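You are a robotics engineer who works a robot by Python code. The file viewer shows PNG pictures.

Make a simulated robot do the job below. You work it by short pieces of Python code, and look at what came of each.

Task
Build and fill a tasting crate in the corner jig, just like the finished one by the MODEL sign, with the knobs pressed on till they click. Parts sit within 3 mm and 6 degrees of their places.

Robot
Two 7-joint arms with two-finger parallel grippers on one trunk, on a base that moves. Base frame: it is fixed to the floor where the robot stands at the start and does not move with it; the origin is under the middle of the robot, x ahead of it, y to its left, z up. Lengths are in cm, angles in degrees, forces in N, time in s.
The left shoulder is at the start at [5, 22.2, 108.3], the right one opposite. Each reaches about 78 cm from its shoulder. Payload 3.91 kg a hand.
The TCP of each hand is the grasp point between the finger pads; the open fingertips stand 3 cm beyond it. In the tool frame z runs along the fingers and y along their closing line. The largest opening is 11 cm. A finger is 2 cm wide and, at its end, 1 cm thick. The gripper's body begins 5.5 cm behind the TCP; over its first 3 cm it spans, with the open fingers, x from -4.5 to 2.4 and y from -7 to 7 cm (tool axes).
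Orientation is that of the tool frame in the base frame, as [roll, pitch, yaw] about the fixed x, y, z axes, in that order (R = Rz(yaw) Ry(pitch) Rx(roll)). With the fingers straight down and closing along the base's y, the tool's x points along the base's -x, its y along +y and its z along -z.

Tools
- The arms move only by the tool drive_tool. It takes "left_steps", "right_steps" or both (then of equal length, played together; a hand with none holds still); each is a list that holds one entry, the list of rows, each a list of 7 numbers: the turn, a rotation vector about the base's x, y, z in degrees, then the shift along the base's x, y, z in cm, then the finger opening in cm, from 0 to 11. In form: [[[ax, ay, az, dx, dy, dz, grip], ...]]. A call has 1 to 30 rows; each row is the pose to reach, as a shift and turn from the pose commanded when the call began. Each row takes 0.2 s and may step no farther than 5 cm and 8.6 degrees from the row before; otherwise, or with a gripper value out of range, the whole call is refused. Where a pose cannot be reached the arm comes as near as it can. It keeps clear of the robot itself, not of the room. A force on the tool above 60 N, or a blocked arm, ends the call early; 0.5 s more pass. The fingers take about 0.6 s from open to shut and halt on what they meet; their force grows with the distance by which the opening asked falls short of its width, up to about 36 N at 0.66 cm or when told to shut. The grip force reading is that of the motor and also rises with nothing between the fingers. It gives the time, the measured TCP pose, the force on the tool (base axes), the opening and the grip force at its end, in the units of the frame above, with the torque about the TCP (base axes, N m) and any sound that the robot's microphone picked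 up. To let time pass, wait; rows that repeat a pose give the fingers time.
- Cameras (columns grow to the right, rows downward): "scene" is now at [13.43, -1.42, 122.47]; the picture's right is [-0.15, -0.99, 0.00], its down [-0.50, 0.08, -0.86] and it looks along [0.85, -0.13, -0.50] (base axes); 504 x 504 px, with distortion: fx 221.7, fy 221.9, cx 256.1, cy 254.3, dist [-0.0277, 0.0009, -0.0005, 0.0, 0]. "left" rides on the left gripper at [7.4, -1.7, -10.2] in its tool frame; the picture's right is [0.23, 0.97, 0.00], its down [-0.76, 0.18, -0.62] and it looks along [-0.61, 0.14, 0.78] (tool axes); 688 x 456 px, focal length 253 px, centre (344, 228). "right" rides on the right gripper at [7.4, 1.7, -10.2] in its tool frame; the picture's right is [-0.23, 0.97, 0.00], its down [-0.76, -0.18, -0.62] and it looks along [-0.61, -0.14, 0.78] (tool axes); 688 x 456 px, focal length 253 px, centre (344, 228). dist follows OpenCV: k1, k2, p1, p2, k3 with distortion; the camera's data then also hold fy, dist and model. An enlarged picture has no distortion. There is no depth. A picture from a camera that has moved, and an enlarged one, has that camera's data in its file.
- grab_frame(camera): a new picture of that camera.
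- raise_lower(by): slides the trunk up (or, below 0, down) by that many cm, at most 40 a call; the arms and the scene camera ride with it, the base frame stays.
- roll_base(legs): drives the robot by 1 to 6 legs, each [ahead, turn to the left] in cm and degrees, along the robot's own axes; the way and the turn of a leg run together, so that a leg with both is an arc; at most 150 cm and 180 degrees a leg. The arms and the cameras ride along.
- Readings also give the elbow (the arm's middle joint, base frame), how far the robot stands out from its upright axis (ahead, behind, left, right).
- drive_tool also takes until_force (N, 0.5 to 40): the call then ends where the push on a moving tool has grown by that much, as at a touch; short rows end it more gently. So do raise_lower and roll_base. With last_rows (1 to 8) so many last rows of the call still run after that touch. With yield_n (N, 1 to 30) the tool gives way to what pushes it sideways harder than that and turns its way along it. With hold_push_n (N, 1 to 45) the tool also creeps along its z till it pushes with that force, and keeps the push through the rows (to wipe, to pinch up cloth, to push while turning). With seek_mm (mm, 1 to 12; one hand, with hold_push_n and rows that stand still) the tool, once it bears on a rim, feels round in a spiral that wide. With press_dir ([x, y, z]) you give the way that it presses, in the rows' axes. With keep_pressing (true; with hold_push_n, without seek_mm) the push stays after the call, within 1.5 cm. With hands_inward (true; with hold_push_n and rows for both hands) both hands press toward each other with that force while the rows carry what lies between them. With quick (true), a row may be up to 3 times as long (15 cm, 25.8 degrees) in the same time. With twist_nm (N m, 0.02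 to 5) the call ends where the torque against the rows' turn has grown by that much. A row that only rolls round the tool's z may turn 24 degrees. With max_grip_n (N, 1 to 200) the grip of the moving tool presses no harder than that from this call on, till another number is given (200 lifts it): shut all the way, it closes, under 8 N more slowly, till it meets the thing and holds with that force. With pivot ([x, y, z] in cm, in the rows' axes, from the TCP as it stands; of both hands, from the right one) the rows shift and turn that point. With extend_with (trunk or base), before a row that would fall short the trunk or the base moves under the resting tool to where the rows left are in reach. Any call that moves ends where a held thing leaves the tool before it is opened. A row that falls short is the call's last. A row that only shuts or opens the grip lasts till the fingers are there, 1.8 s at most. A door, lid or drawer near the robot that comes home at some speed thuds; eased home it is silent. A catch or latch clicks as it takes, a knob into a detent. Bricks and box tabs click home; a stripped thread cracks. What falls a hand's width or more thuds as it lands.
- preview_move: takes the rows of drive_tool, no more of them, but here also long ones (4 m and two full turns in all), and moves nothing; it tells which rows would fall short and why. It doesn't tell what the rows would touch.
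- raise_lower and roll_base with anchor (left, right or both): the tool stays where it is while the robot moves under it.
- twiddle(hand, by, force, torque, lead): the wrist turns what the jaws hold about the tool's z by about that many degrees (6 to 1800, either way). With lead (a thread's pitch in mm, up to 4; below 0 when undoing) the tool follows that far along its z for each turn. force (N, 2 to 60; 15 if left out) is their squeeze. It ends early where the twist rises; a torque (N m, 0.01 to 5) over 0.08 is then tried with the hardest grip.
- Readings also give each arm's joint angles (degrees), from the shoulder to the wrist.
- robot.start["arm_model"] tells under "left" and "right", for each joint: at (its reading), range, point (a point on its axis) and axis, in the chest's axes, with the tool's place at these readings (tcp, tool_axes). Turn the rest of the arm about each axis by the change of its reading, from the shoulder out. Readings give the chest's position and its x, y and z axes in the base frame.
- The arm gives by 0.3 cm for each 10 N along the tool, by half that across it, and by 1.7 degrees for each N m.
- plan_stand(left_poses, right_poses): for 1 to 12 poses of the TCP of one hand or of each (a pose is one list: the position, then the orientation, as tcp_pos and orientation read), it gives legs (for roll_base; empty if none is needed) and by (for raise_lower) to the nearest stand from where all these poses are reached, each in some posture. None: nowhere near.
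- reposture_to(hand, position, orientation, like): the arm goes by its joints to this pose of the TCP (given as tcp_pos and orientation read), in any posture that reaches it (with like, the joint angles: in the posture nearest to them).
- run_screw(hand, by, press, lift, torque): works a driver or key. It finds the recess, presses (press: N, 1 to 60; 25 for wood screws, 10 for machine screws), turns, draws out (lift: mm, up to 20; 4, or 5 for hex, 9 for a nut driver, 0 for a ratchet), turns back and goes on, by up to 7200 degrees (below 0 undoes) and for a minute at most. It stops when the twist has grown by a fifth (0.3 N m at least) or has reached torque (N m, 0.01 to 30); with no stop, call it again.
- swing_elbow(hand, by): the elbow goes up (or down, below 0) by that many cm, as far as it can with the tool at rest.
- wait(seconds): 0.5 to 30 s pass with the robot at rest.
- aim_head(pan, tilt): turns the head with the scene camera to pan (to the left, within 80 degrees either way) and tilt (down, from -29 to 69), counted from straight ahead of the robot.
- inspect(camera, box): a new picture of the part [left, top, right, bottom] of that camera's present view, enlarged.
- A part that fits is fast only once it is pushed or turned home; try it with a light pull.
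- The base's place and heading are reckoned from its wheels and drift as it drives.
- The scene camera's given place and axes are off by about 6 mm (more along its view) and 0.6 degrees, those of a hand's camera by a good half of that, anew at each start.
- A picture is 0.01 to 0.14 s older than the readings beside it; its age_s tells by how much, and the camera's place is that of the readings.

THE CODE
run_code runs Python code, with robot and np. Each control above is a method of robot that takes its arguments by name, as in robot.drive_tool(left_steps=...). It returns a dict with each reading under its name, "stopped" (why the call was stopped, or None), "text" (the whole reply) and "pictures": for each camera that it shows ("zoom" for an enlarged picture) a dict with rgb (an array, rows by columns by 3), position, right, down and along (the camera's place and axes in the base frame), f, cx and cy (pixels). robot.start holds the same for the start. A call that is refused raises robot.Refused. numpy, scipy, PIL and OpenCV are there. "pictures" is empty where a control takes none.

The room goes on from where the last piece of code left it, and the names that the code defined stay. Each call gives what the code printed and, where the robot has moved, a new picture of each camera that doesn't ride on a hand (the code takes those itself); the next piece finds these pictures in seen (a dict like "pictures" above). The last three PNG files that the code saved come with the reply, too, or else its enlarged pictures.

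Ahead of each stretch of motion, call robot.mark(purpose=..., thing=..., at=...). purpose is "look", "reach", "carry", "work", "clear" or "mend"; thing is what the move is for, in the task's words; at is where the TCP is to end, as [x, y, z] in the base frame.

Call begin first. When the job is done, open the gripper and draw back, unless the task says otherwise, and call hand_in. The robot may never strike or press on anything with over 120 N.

Request:
begin()

```text
The code runs in /workdir/runs/start0.
t: 0.0
left_tcp_pos: [45.33, 10.84, 106.43]
left_orientation: [179.9, 0.1, -180.0]
left_force: [-1.0, 0.5, 1.1]
left_torque: [0.01, -0.05, -0.01]
left_width: 10.99
left_grip_force: 0.1
left_joint angles: [108.4, 27.8, -83.2, 87.0, -74.1, 105.8, -117.6]
left_elbow: [30.83, 34.26, 117.13]
right_tcp_pos: [36.63, -28.71, 114.98]
right_orientation: [-180.0, 0.0, 179.9]
right_force: [0.0, 0.3, 0.9]
right_torque: [0.0, 0.03, 0.02]
right_width: 11.01
right_grip_force: 0.0
right_joint angles: [-16.0, 132.6, 40.7, 98.7, -46.4, 98.7, -146.3]
right_elbow: [12.62, -43.12, 128.18]
trunk travel left (down, up): [-32.5, 15.7]
robot x, y, heading: [0.24, -0.0, 0.1]
stands out: [49.9, 29.3, 40.8, 50.7]
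chest position: [-0.05, -0.0, 108.26]
chest axes: [[1.0, 0.0, 0.0], [0.0, 1.0, 0.0], [0.0, 0.0, 1.0]]
head pan, tilt: [-8.6, 30.3]
at 0 s; pictures: scene
```

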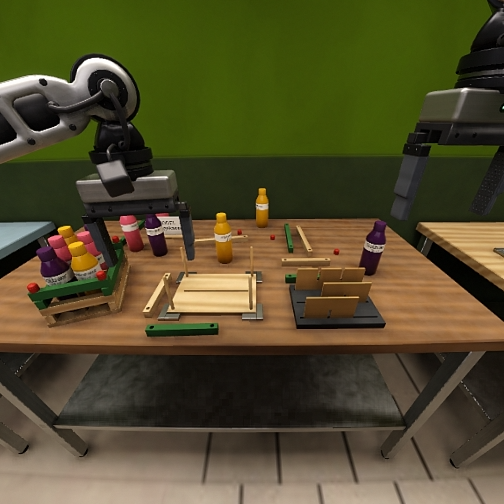

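```python
import os, json
print(robot.start.keys())
print(robot.start['text'] if 'text' in robot.start else '')
print(robot.start['arm_model'])
for k,v in robot.start['pictures']['scene'].items():
    if k!='rgb': print(k,v)
from PIL import Image
def save(p,name): Image.fromarray(p['rgb']).save(name)
z1=robot.inspect(camera='scene',box=[15,210,145,340])['pictures']['zoom']
z2=robot.inspect(camera='scene',box=[135,215,275,355])['pictures']['zoom']
z3=robot.inspect(camera='scene',box=[265,205,400,340])['pictures']['zoom']
print(z1['rgb'].shape, {k:v for k,v in z1.items() if k!='rgb'})
```

```text
dict_keys(['stopped', 'text', 't', 'left_tcp_pos', 'left_orientation', 'left_force', 'left_torque', 'left_width', 'left_grip_force', 'left_joint angles', 'left_elbow', 'right_tcp_pos', 'right_orientation', 'right_force', 'right_torque', 'right_width', 'right_grip_force', 'right_joint angles', 'right_elbow', 'trunk travel left (down, up)', 'robot x, y, heading', 'stands out', 'chest position', 'chest axes', 'head pan, tilt', 'pictures', 'arm_model'])
t: 0.0
left_tcp_pos: [45.33, 10.84, 106.43]
left_orientation: [179.9, 0.1, -180.0]
left_force: [-1.0, 0.5, 1.1]
left_torque: [0.01, -0.05, -0.01]
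left_width: 10.99
left_grip_force: 0.1
left_joint angles: [108.4, 27.8, -83.2, 87.0, -74.1, 105.8, -117.6]
left_elbow: [30.83, 34.26, 117.13]
right_tcp_pos: [36.63, -28.71, 114.98]
right_orientation: [-180.0, 0.0, 179.9]
right_force: [0.0, 0.3, 0.9]
right_torque: [0.0, 0.03, 0.02]
right_width: 11.01
right_grip_force: 0.0
right_joint angles: [-16.0, 132.6, 40.7, 98.7, -46.4, 98.7, -146.3]
right_elbow: [12.62, -43.12, 128.18]
trunk travel left (down, up): [-32.5, 15.7]
robot x, y, heading: [0.24, -0.0, 0.1]
stands out: [49.9, 29.3, 40.8, 50.7]
chest position: [-0.05, -0.0, 108.26]
chest axes: [[1.0, 0.0, 0.0], [0.0, 1.0, 0.0], [0.0, 0.0, 1.0]]
head pan, tilt: [-8.6, 30.3]
{'left': {'at': [108.36, 27.83, -83.25, 86.96, -74.06, 105.77, -117.62], 'range': [[-66.0, 170.0], [-23.0, 147.0], [-147.0, 147.0], [2.0, 144.0], [-164.0, 164.0], [-115.0, 115.0], [-172.0, 172.0]], 'point': [[5.0, 15.78, 0.0], [5.0, 22.22, 0.0], [12.49, 26.39, 2.49], [30.79, 34.36, 8.8], [36.54, 27.53, 11.84], [45.29, 10.84, 17.17], [45.29, 10.84, 11.67]], 'axis': [[0.0, -1.0, 0.0], [-0.3149, 0.0, 0.9491], [-0.8394, -0.4668, -0.2785], [0.3649, -0.104, -0.9252], [-0.4469, 0.8522, -0.272], [0.8856, 0.4644, 0.0001], [-0.0002, 0.0001, 1.0]], 'slides': [False, False, False, False, False, False, False], 'tcp': [45.29, 10.84, -1.83], 'tool_axes': [[-1.0, -0.001, -0.0002], [-0.001, 1.0, -0.0001], [0.0002, -0.0001, -1.0]]}, 'right': {'at': [-15.99, 132.61, 40.72, 98.68, -46.43, 98.69, -146.3], 'range': [[-66.0, 170.0], [-23.0, 147.0], [-147.0, 147.0], [2.0, 144.0], [-164.0, 164.0], [-115.0, 115.0], [-172.0, 172.0]], 'point': [[5.0, -15.78, 0.0], [5.0, -22.22, 0.0], [6.67, -28.8, 5.81], [12.27, -43.24, 19.87], [20.48, -39.52, 22.63], [36.6, -28.79, 25.6], [36.6, -28.79, 20.1]], 'axis': [[0.0, -1.0, 0.0], [-0.9613,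 0.0, 0.2755], [0.1865, -0.736, 0.6508], [-0.4734, 0.5131, 0.716], [0.8229, 0.5476, 0.1516], [-0.554, 0.8325, -0.0003], [0.0005, 0.0, -1.0]], 'slides': [False, False, False, False, False, False, False], 'tcp': [36.61, -28.79, 6.6], 'tool_axes': [[-1.0, 0.001, -0.0005], [0.001, 1.0, 0.0], [0.0005, 0.0, -1.0]]}}
position [ 13.43  -1.42 122.47]
right [-0.149  -0.9888  0.    ]
down [-0.4989  0.0752 -0.8634]
along [ 0.8537 -0.1287 -0.5046]
f 221.7
cx 256.1
cy 254.3
fy 221.9
dist [-0.0277  0.0009 -0.0005  0.      0.    ]
model radial
age_s 0.031
(504, 504, 3) {'position': array([ 13.43,  -1.42, 122.47]), 'right': array([-0.149 , -0.9888,  0.    ]), 'down': array([-0.4989,  0.0752, -0.8634]), 'along': array([ 0.8537, -0.1287, -0.5046]), 'f': 805.0, 'cx': 910.5, 'cy': 172.9, 'age_s': 0.031}
at 0 s; pictures: 002_zoom.png, 003_zoom.png, 004_zoom.png
```

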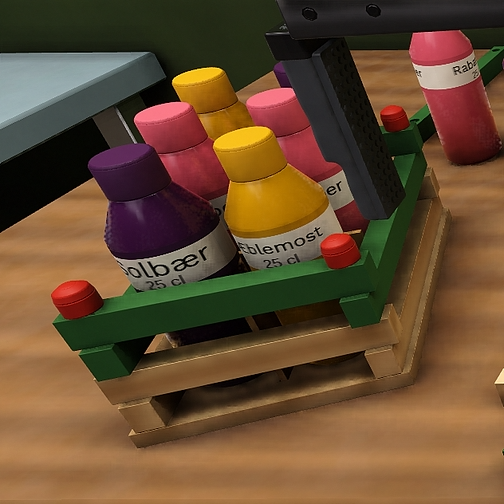

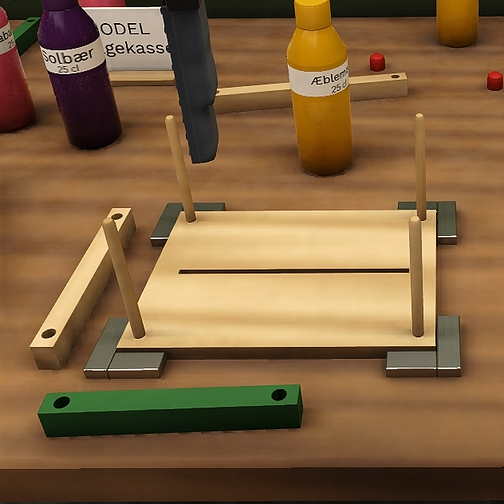

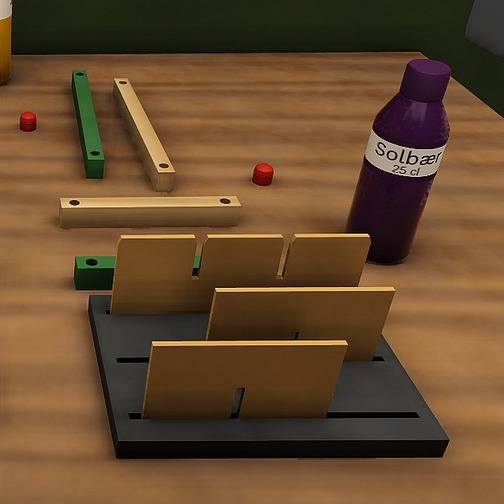

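```python
L0=robot.grab_frame(camera='left')['pictures']['left']
R0=robot.grab_frame(camera='right')['pictures']['right']
S0=robot.start['pictures']['scene']
for P in (L0,R0): print({k:v for k,v in P.items() if k!='rgb'})
def up(p,name,s=2):
    im=Image.fromarray(p['rgb']); im.resize((im.width*s,im.height*s),Image.LANCZOS).save(name)
up(L0,'L0.png');up(R0,'R0.png');up(S0,'S0.png')
```

```text
{'position': array([ 37.94,   9.19, 116.57]), 'right': array([-2.287e-01,  9.735e-01, -7.000e-04]), 'down': array([0.7616, 0.1793, 0.6228]), 'along': array([ 0.6064,  0.1419, -0.7823]), 'f': 252.7, 'cx': 344.0, 'cy': 228.0, 'age_s': 0.029}
{'position': array([ 29.15, -27.04, 125.13]), 'right': array([ 2.285e-01,  9.735e-01, -1.000e-04]), 'down': array([ 0.7609, -0.1785,  0.6238]), 'along': array([ 0.6073, -0.1426, -0.7816]), 'f': 252.7, 'cx': 344.0, 'cy': 228.0, 'age_s': 0.025}
at 0 s; pictures: L0.png, R0.png, S0.png
```

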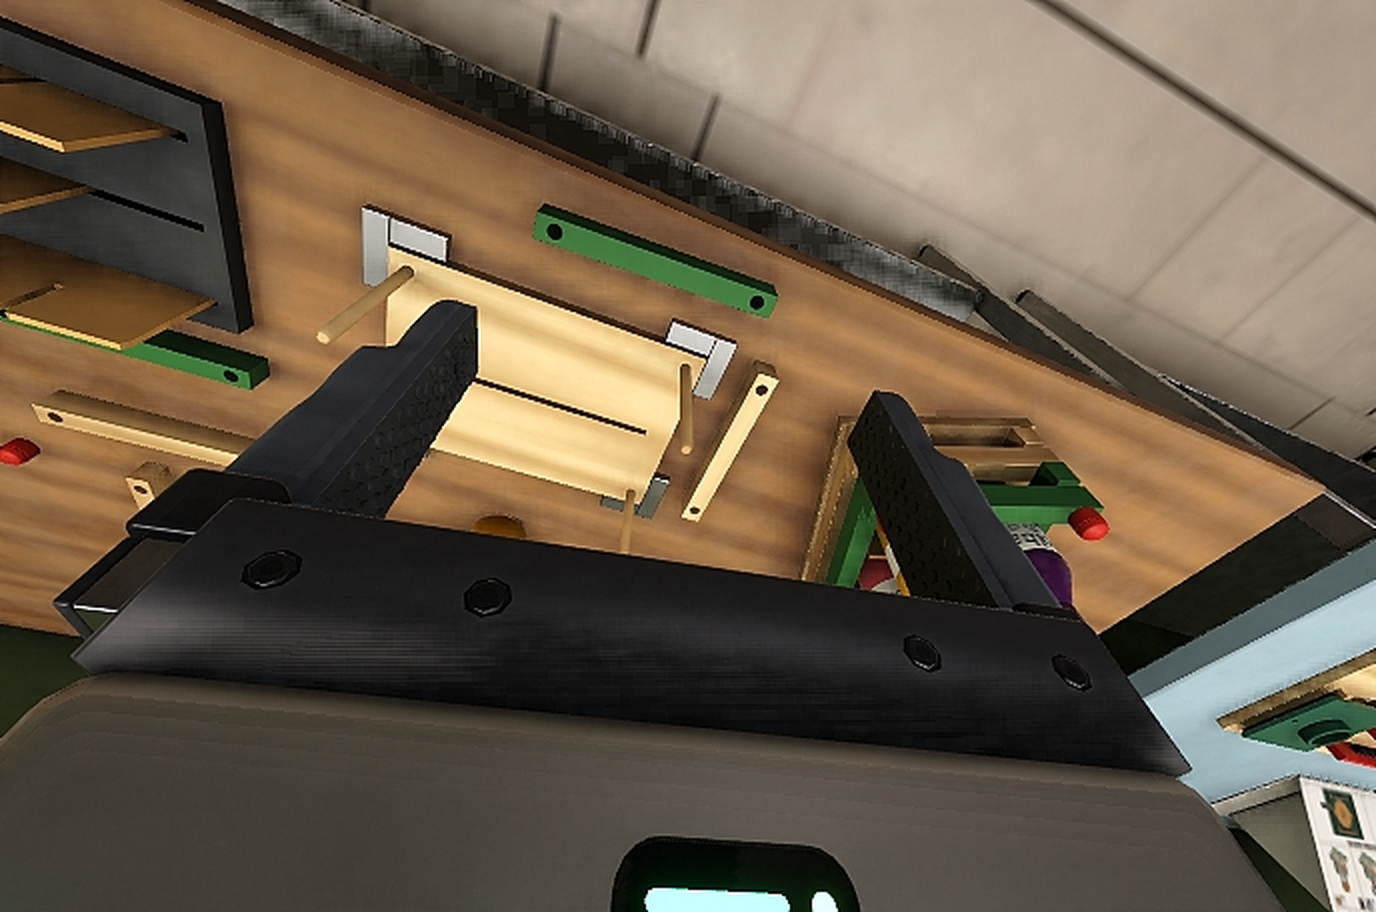

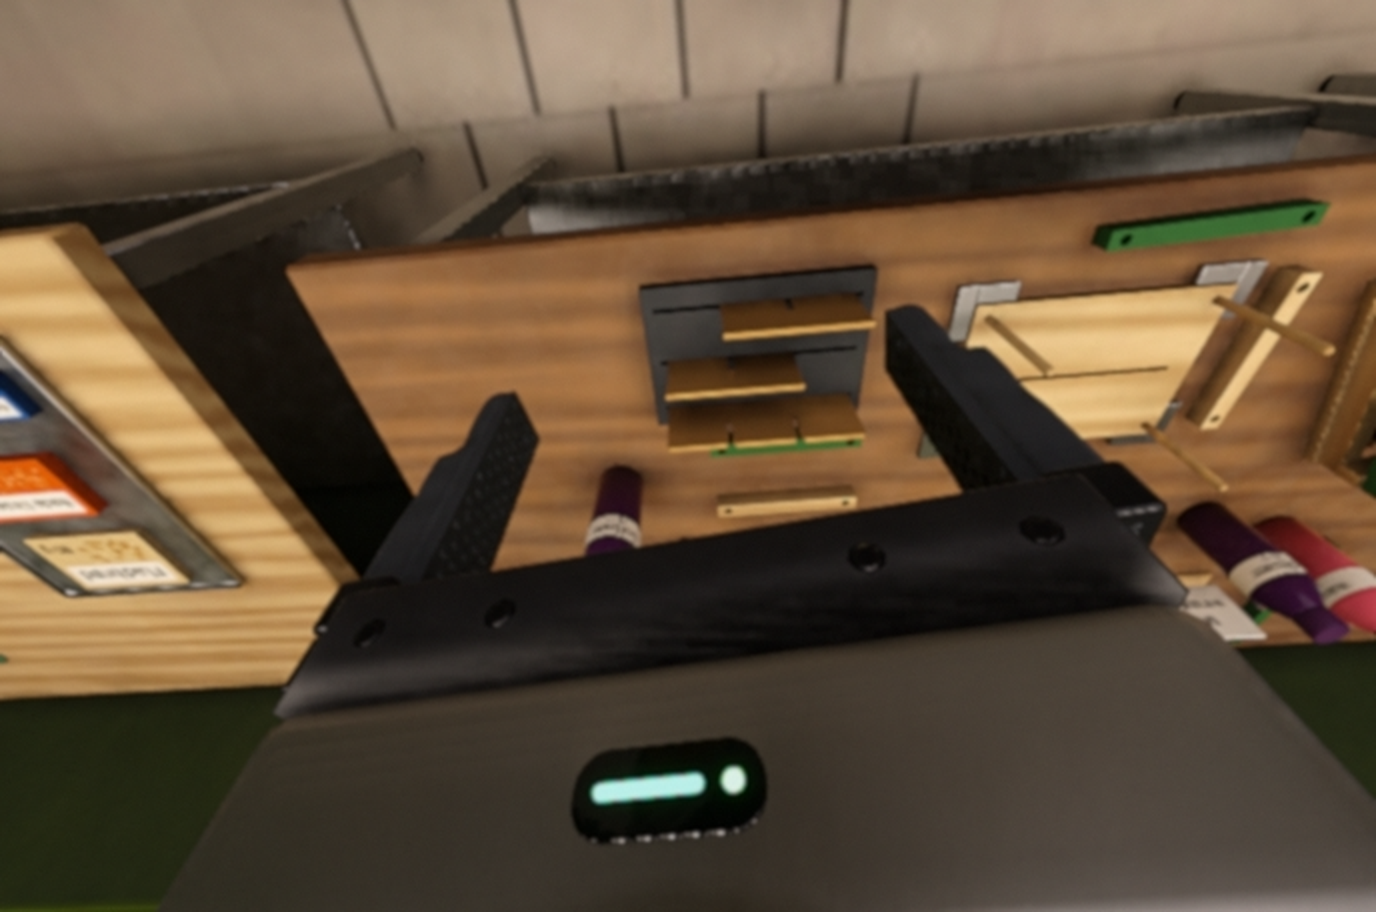

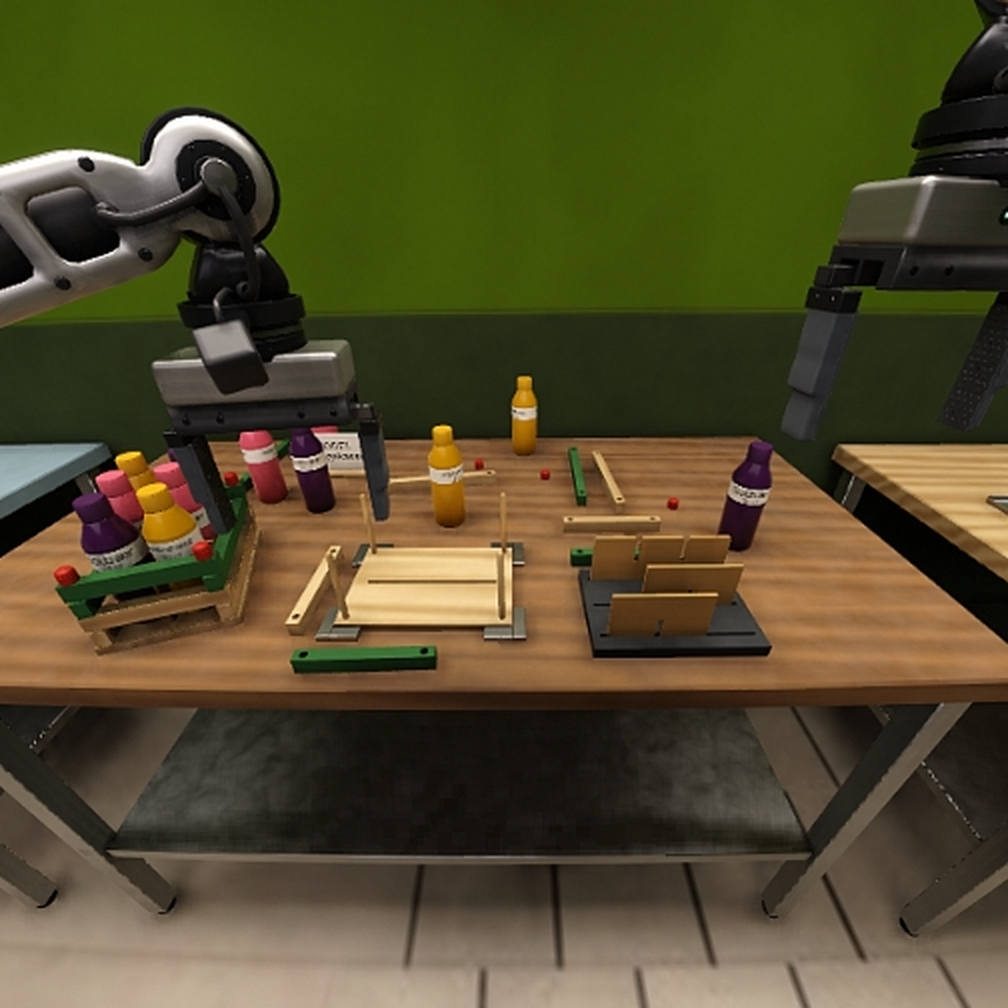

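```python
za=robot.inspect(camera='scene',box=[100,195,184,279])['pictures']['zoom']
zb=robot.inspect(camera='scene',box=[165,185,285,305])['pictures']['zoom']
zc=robot.inspect(camera='scene',box=[20,245,104,329])['pictures']['zoom']
up(za,'a.png');up(zb,'b.png');up(zc,'c.png')
```

```text
at 0 s; pictures: a.png, b.png, c.png
```

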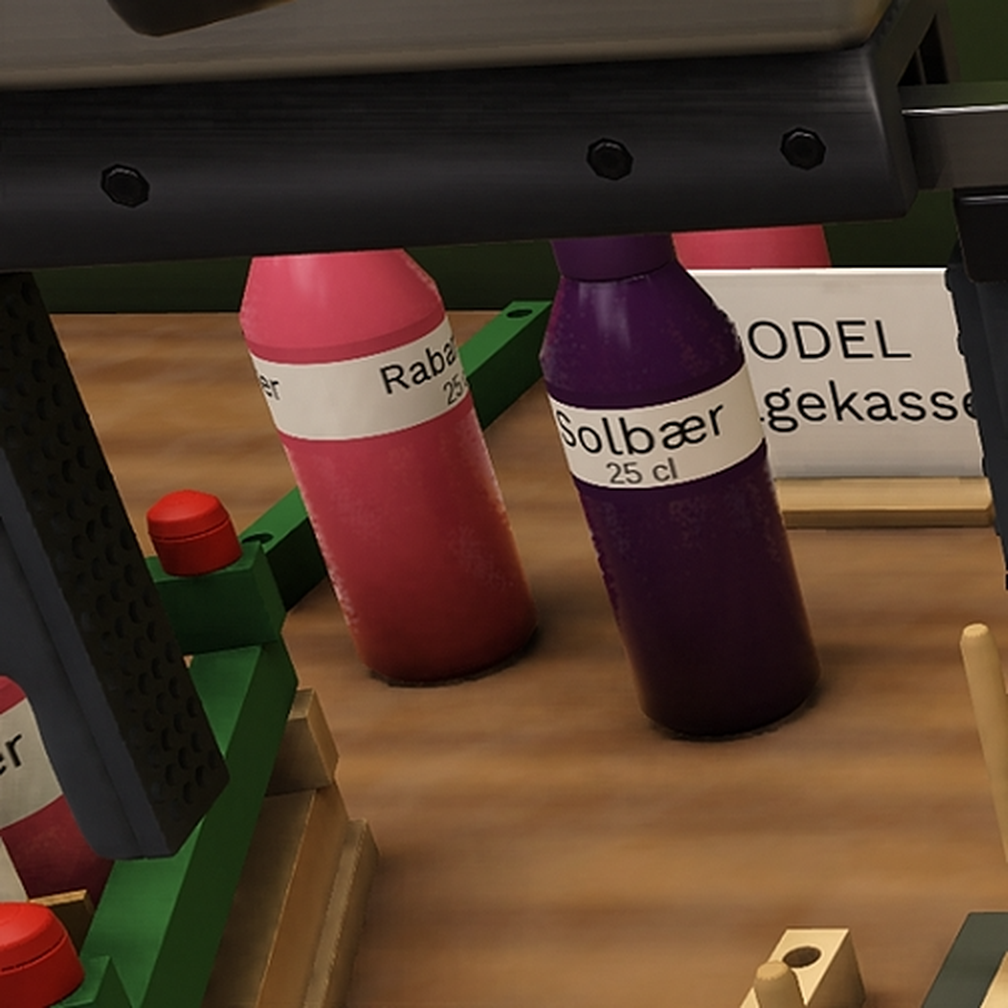

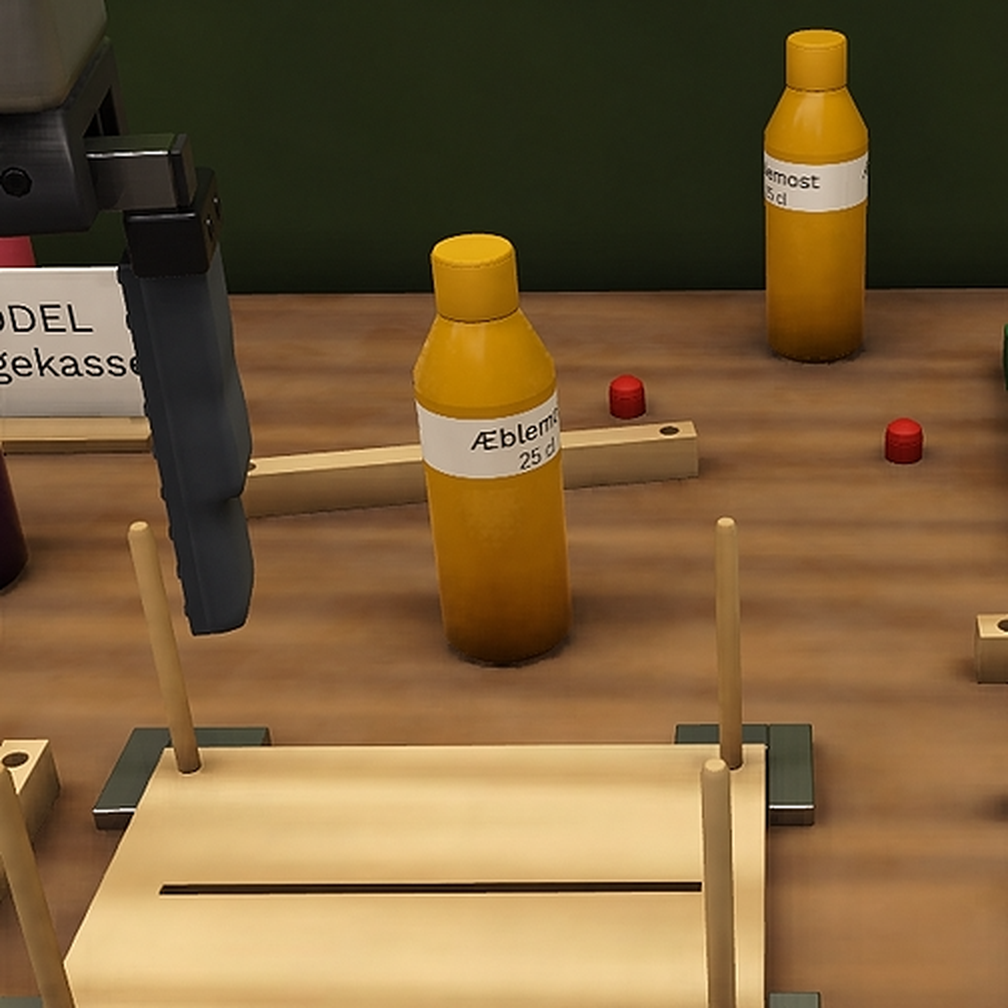

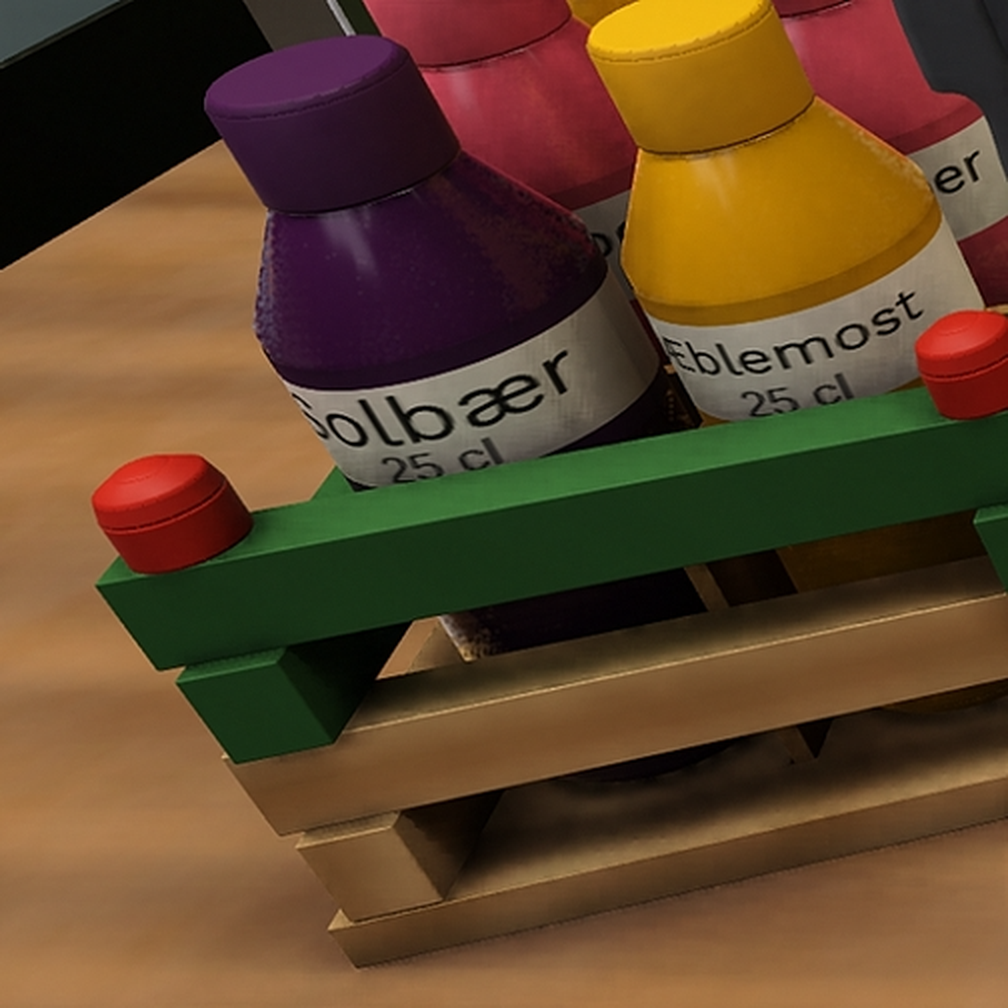

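```python
import cv2, pickle
from scipy.spatial.transform import Rotation as Rot
from scipy.optimize import least_squares
from PIL import ImageDraw
np.set_printoptions(precision=2,suppress=True,linewidth=160)
def axes(P):
    M=np.array([P['right'],P['down'],P['along']],float).T
    U,_,Vt=np.linalg.svd(M); return U@Vt
def ray(P,u,v):
    x=(u-P['cx'])/P['f']; y=(v-P['cy'])/P.get('fy',P['f'])
    if 'dist' in P:
        K=np.array([[P['f'],0,P['cx']],[0,P['fy'],P['cy']],[0,0,1]])
        x,y=cv2.undistortPoints(np.array([[[u,v]]],float),K,np.array(P['dist'],float))[0,0]
    d=axes(P)@np.array([x,y,1.]); return np.array(P['position'],float),d/np.linalg.norm(d)
def onz(P,u,v,z):
    o,d=ray(P,u,v); return o+d*(z-o[2])/d[2]
def tri(*obs):
    A=np.zeros((3,3));b=np.zeros(3);rs=[ray(*o) for o in obs]
    for o,d in rs:
        M=np.eye(3)-np.outer(d,d);A+=M;b+=M@o
    X=np.linalg.solve(A,b)
    return X,[round(float(np.linalg.norm(np.cross(X-o,d))),2) for o,d in rs]
def proj(P,X):
    X=np.atleast_2d(np.array(X,float)); c=(X-np.array(P['position']))@axes(P)
    x=c[:,0]/c[:,2];y=c[:,1]/c[:,2]
    if 'dist' in P:
        k1,k2,p1,p2,k3=P['dist'];r2=x*x+y*y;s=1+k1*r2+k2*r2*r2+k3*r2**3
        x,y=x*s+2*p1*x*y+p2*(r2+2*x*x),y*s+p1*(r2+2*y*y)+2*p2*x*y
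    return np.c_[P['cx']+P['f']*x,P['cy']+P.get('fy',P['f'])*y].squeeze()
def zoom(cam,box):
    return robot.inspect(camera=cam,box=[int(round(b)) for b in box])['pictures']['zoom']
zS=zoom('scene',[150,235,270,355])
zL=zoom('left',[150,95,400,285])
zR=zoom('right',[465,90,685,255])
for z in (zS,zL,zR): print(z['rgb'].shape,z['f'],z['cx'],z['cy'])
up(zS,'a.png');up(zL,'b.png');up(zR,'c.png')
```

```text
(504, 504, 3) 919.6 445.7 80.6
(456, 688, 3) 606.5 509.6 319.2
(456, 688, 3) 698.4 -262.7 381.4
at 0 s; pictures: a.png, b.png, c.png
```

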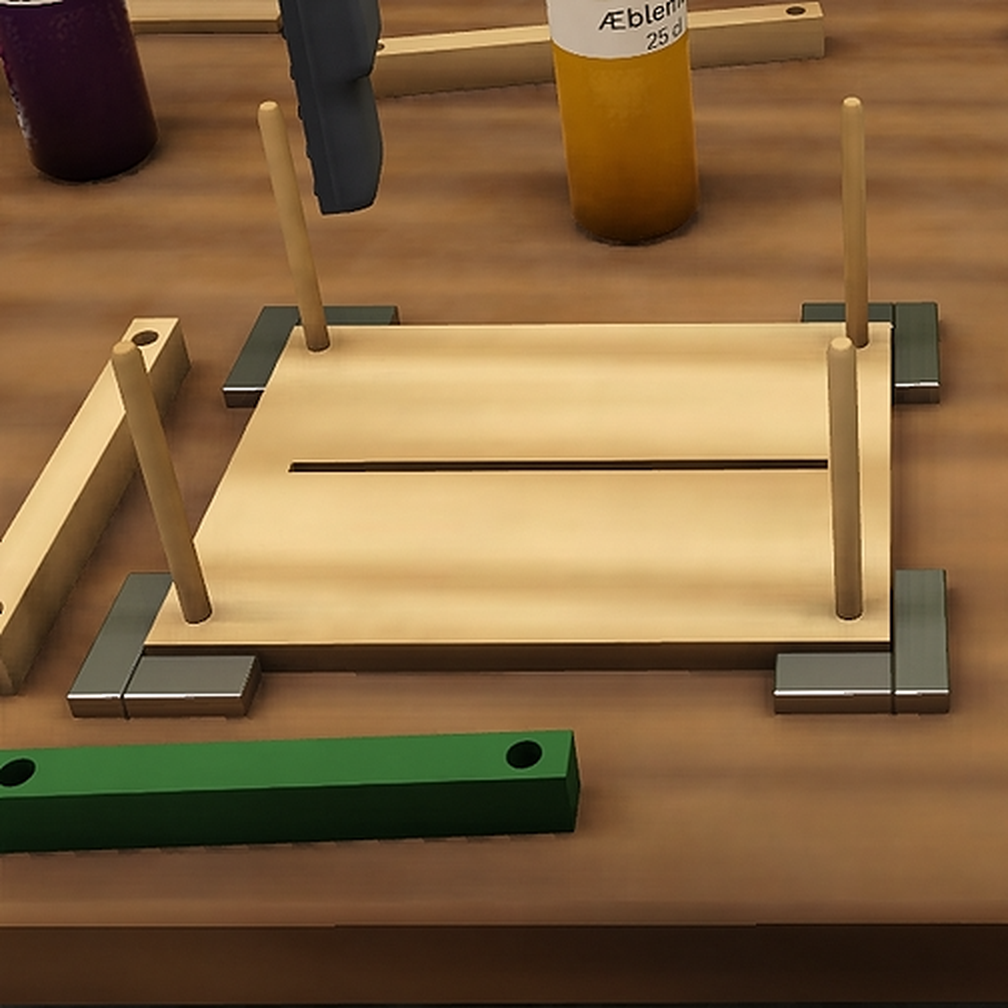

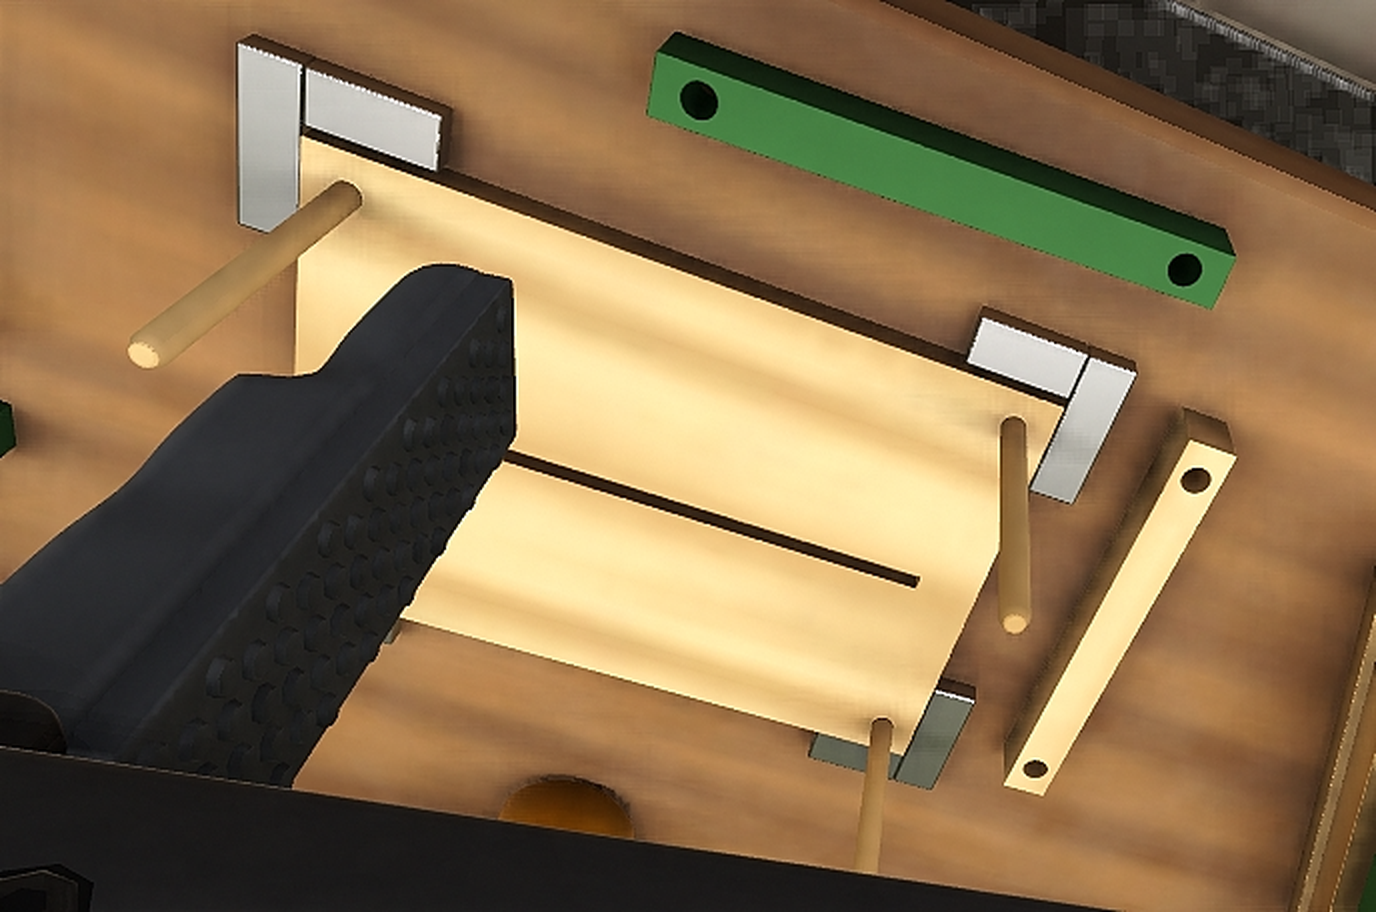

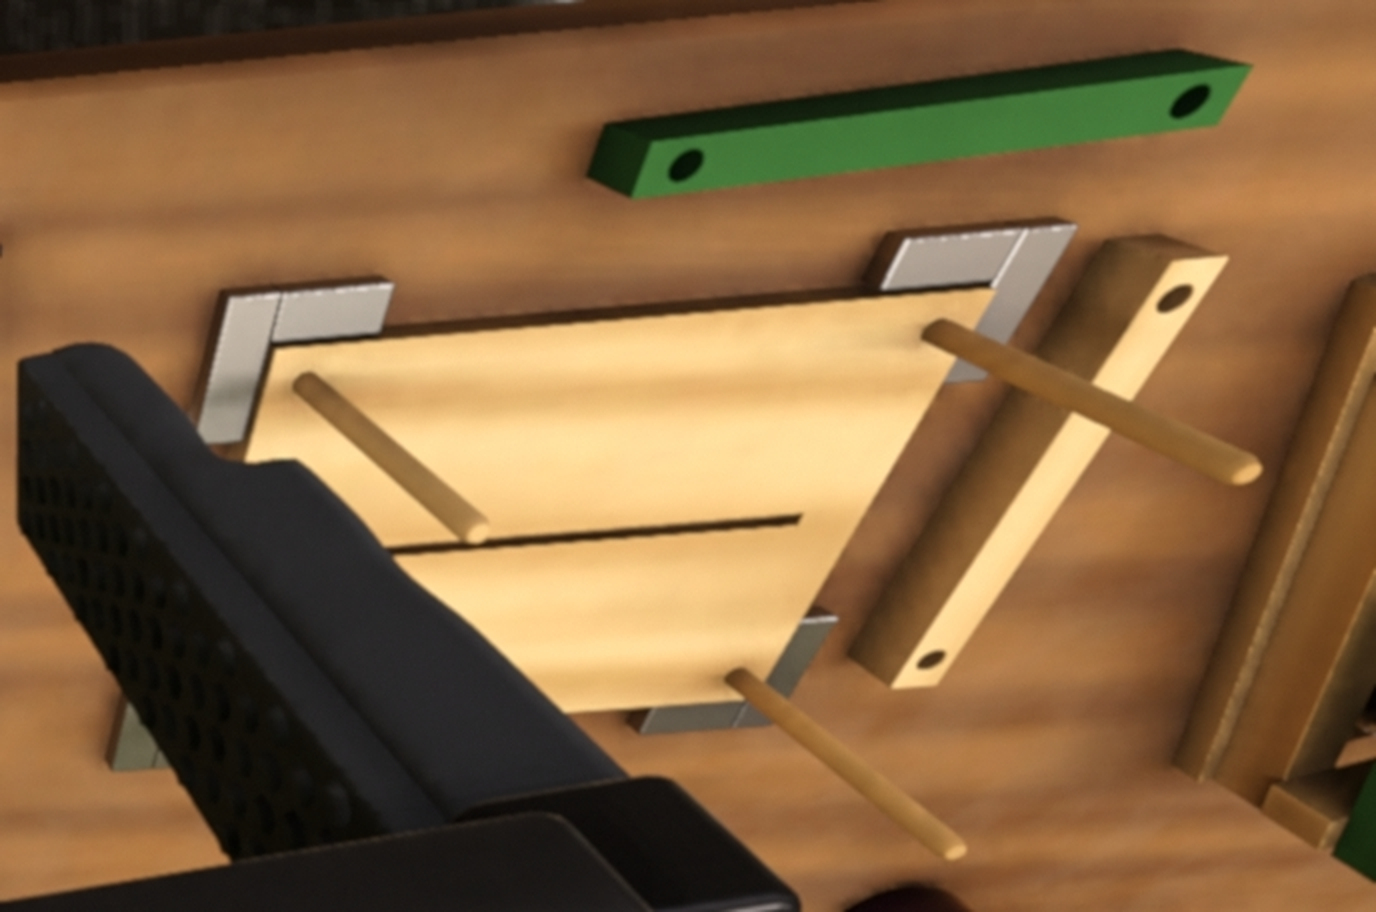

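```python
obs0={
'NRtop':[(zS,841,343),(zL,144,354),(zR,478,533)],
'NLtop':[(zS,124,347),(zL,1015,623),(zR,1247,472)],
'FLtop':[(zS,268,105),(zR,955,851)],
'g1hR':[(zS,524,754),(zL,699,100),(zR,686,165)],
'g1hL':[(zS,16,772),(zL,1185,270),(zR,1190,101)],
'w1hF':[(zS,146,338),(zL,1035,769),(zR,931,660)],
'w1hN':[(zL,1195,480),(zR,1175,298)],
'baseNR':[(zS,890,641),(zL,302,134),(zR,273,349)],
'baseNL':[(zS,143,645),(zL,1064,406),(zR,992,288)],
'groL':[(zS,291,466),(zL,918,582),(zR,800,518)],
'g1cNR':[(zS,574,777),(zL,656,53),(zR,652,142)],
}
for k,o in obs0.items():
    oo=[(P,u/2,v/2) for P,u,v in o]
    print(k,*tri(*oo), tri(*oo[-2:]))
```

```text
NRtop [52.62 -5.92 93.53] [0.29, 0.15, 0.3] (array([52.63, -5.87, 93.27]), [0.16, 0.16])
NLtop [55.49 12.96 93.27] [0.39, 0.24, 0.43] (array([55.7 , 13.29, 92.72]), [0.22, 0.22])
FLtop [67.51 10.48 93.9 ] [0.42, 0.42] (array([67.51, 10.48, 93.9 ]), [0.42, 0.42])
g1hR [47.89  3.14 84.71] [0.31, 0.19, 0.25] (array([47.9 ,  3.27, 84.29]), [0.06, 0.06])
g1hL [49.33 16.19 84.55] [0.36, 0.27, 0.34] (array([49.47, 16.64, 83.78]), [0.07, 0.07])
w1hF [68.2  16.55 84.87] [0.44, 0.34, 0.48] (array([68.63, 17.03, 84.14]), [0.27, 0.27])
w1hN [55.72 19.02 83.83] [0.15, 0.15] (array([55.72, 19.02, 83.83]), [0.15, 0.15])
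baseNR [51.32 -6.99 83.86] [0.31, 0.19, 0.25] (array([51.34, -6.93, 83.5 ]), [0.1, 0.1])
baseNL [54.53 14.2  83.54] [0.4, 0.25, 0.39] (array([54.73, 14.57, 82.79]), [0.13, 0.13])
groL [61.71 11.01 83.83] [0.44, 0.29, 0.44] (array([61.98, 11.35, 83.15]), [0.22, 0.22])
g1cNR [47.01  1.98 84.69] [0.33, 0.25, 0.21] (array([47.03,  2.17, 84.3 ]), [0.07, 0.07])
at 0 s; pictures: none, as the robot has not moved
```

```python
ZT=82.6
def topdown(P,z,xr,yr,s=8,name=None,grid=5):
    xs=np.arange(xr[1],xr[0],-1/s); ys=np.arange(yr[1],yr[0],-1/s)
    X,Y=np.meshgrid(xs,ys,indexing='ij')
    uv=proj(P,np.c_[X.ravel(),Y.ravel(),np.full(X.size,z)]).reshape(X.shape+(2,)).astype(np.float32)-0.5
    im=cv2.remap(P['rgb'],uv[...,0],uv[...,1],cv2.INTER_CUBIC)
    I=Image.fromarray(im);d=ImageDraw.Draw(I)
    if grid:
        for x in np.arange(np.ceil(xr[0]/grid)*grid,xr[1],grid):
            r=(xr[1]-x)*s; d.line([(0,r),(8,r)],fill='cyan'); d.text((10,r-5),'%g'%x,fill='cyan')
            for y in np.arange(np.ceil(yr[0]/grid)*grid,yr[1],grid):
                c=(yr[1]-y)*s; d.ellipse([c-1,r-1,c+1,r+1],fill='cyan')
        for y in np.arange(np.ceil(yr[0]/grid)*grid,yr[1],grid):
            c=(yr[1]-y)*s; d.text((c-5,2),'%g'%y,fill='cyan')
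    if name: I.save(name)
    return I
zW=zoom('scene',[90,170,400,480])
topdown(S0,ZT,(30,130),(-90,70),8,'a.png',10)
for n,(u,v) in dict(frontL=(0,700),frontR=(1000,686),backR=(770,440),backM=(400,438),legL=(165,910),legR=(772,915)).items():
    print(n,onz(S0,u/2,v/2,ZT if 'leg' not in n else 0))
```

```text
frontL [49.44 47.6  82.6 ]
frontR [ 35.33 -58.14  82.6 ]
backR [104.4  -79.14  82.6 ]
backM [118.94  10.55  82.6 ]
legL [60.19 68.2   0.  ]
legR [ 40.22 -62.23   0.  ]
at 0 s; pictures: a.png
```

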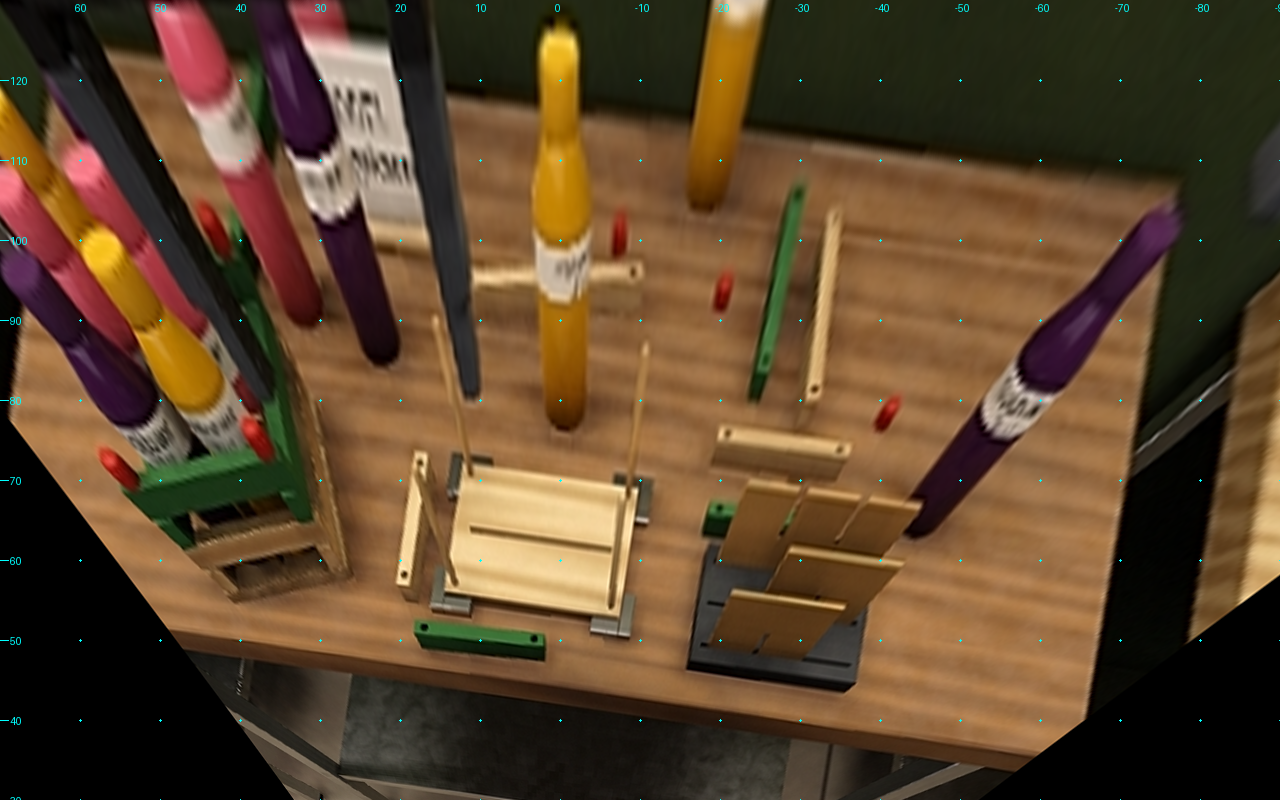

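```python
def Rdown(yaw,tilt=0):
    # yaw: heading of the approach (deg); tilt: fingers leaned forward (away from robot) from straight down
    R0_=np.array([[-1,0,0],[0,1,0],[0,0,-1.]])
    return Rot.from_euler('z',yaw,degrees=True).as_matrix()@Rot.from_euler('y',-tilt,degrees=True).as_matrix()@R0_
def rpy(R): return Rot.from_matrix(R).as_euler('xyz',degrees=True)
def Rof(o): return Rot.from_euler('xyz',o,degrees=True).as_matrix()
def pose(p,R): return [float(x) for x in p]+[float(x) for x in rpy(R)]
for nm,h,p,R in [('farY horiz','right',[106,-19,95],Rdown(-8,90)),('farY 45','right',[106,-19,95],Rdown(-8,45)),('farY down','right',[106,-19,97],Rdown(-8,0)),
   ('knob','right',[99,-7.5,86],Rdown(-8,0)),('knob45','right',[99,-7.5,86],Rdown(-8,45)),('slatB','right',[88,-31,86],Rdown(-8,0)),('greenB','left',[105,37,86],Rdown(-8,0)),('jig','left',[67,10,96],Rdown(-8,0))]:
    try:
        r=robot.plan_stand(**{h+'_poses':[pose(p,R)]}); print(nm,r['text'])
    except Exception as e: print(nm,'ERR',e)
for n,(u,v) in dict(shelfL=(107,850),shelfR=(808,857)).items():
    o,d=ray(S0,u/2,v/2); a=np.array([.9888,-.149,0]); t=(47-o@a)/(d@a); print(n,o+t*d)
```

```text
code7:12: UserWarning: Gimbal lock detected. Setting third angle to zero since it is not possible to uniquely determine all angles.
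  r=robot.plan_stand(**{h+'_poses':[pose(p,R)]}); print(nm,r['text'])
farY horiz legs: [[0.0, -26.6], [16.77, 0.0], [0.0, 86.6]]
by: -10.0
farY 45 legs: None
by: None
farY down legs: None
by: None
knob legs: None
by: None
knob45 legs: [[15.0, 0.0], [0.0, 60.0]]
by: -10.0
slatB legs: [[0.0, -26.6], [16.77, 0.0], [0.0, 86.6]]
by: 0.0
greenB legs: None
by: None
jig legs: [[0.0, -26.6], [16.77, 0.0], [0.0, 26.6]]
by: 0.0
shelfL [56.96 62.59 34.78]
shelfR [ 39.   -56.63  33.62]
at 0 s; pictures: scene
```

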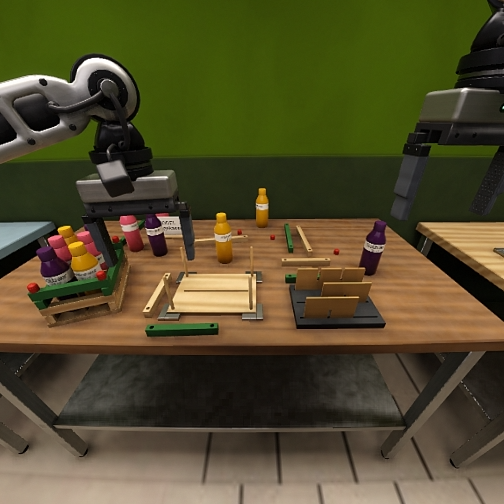

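```python
z1=zoom('scene',[364,200,504,480])
z2=zoom('right',[40,60,280,360])
z3=zoom('scene',[0,200,200,480])
up(z1,'a.png');up(z2,'b.png');up(z3,'c.png')
```

```text
at 0 s; pictures: a.png, b.png, c.png
```

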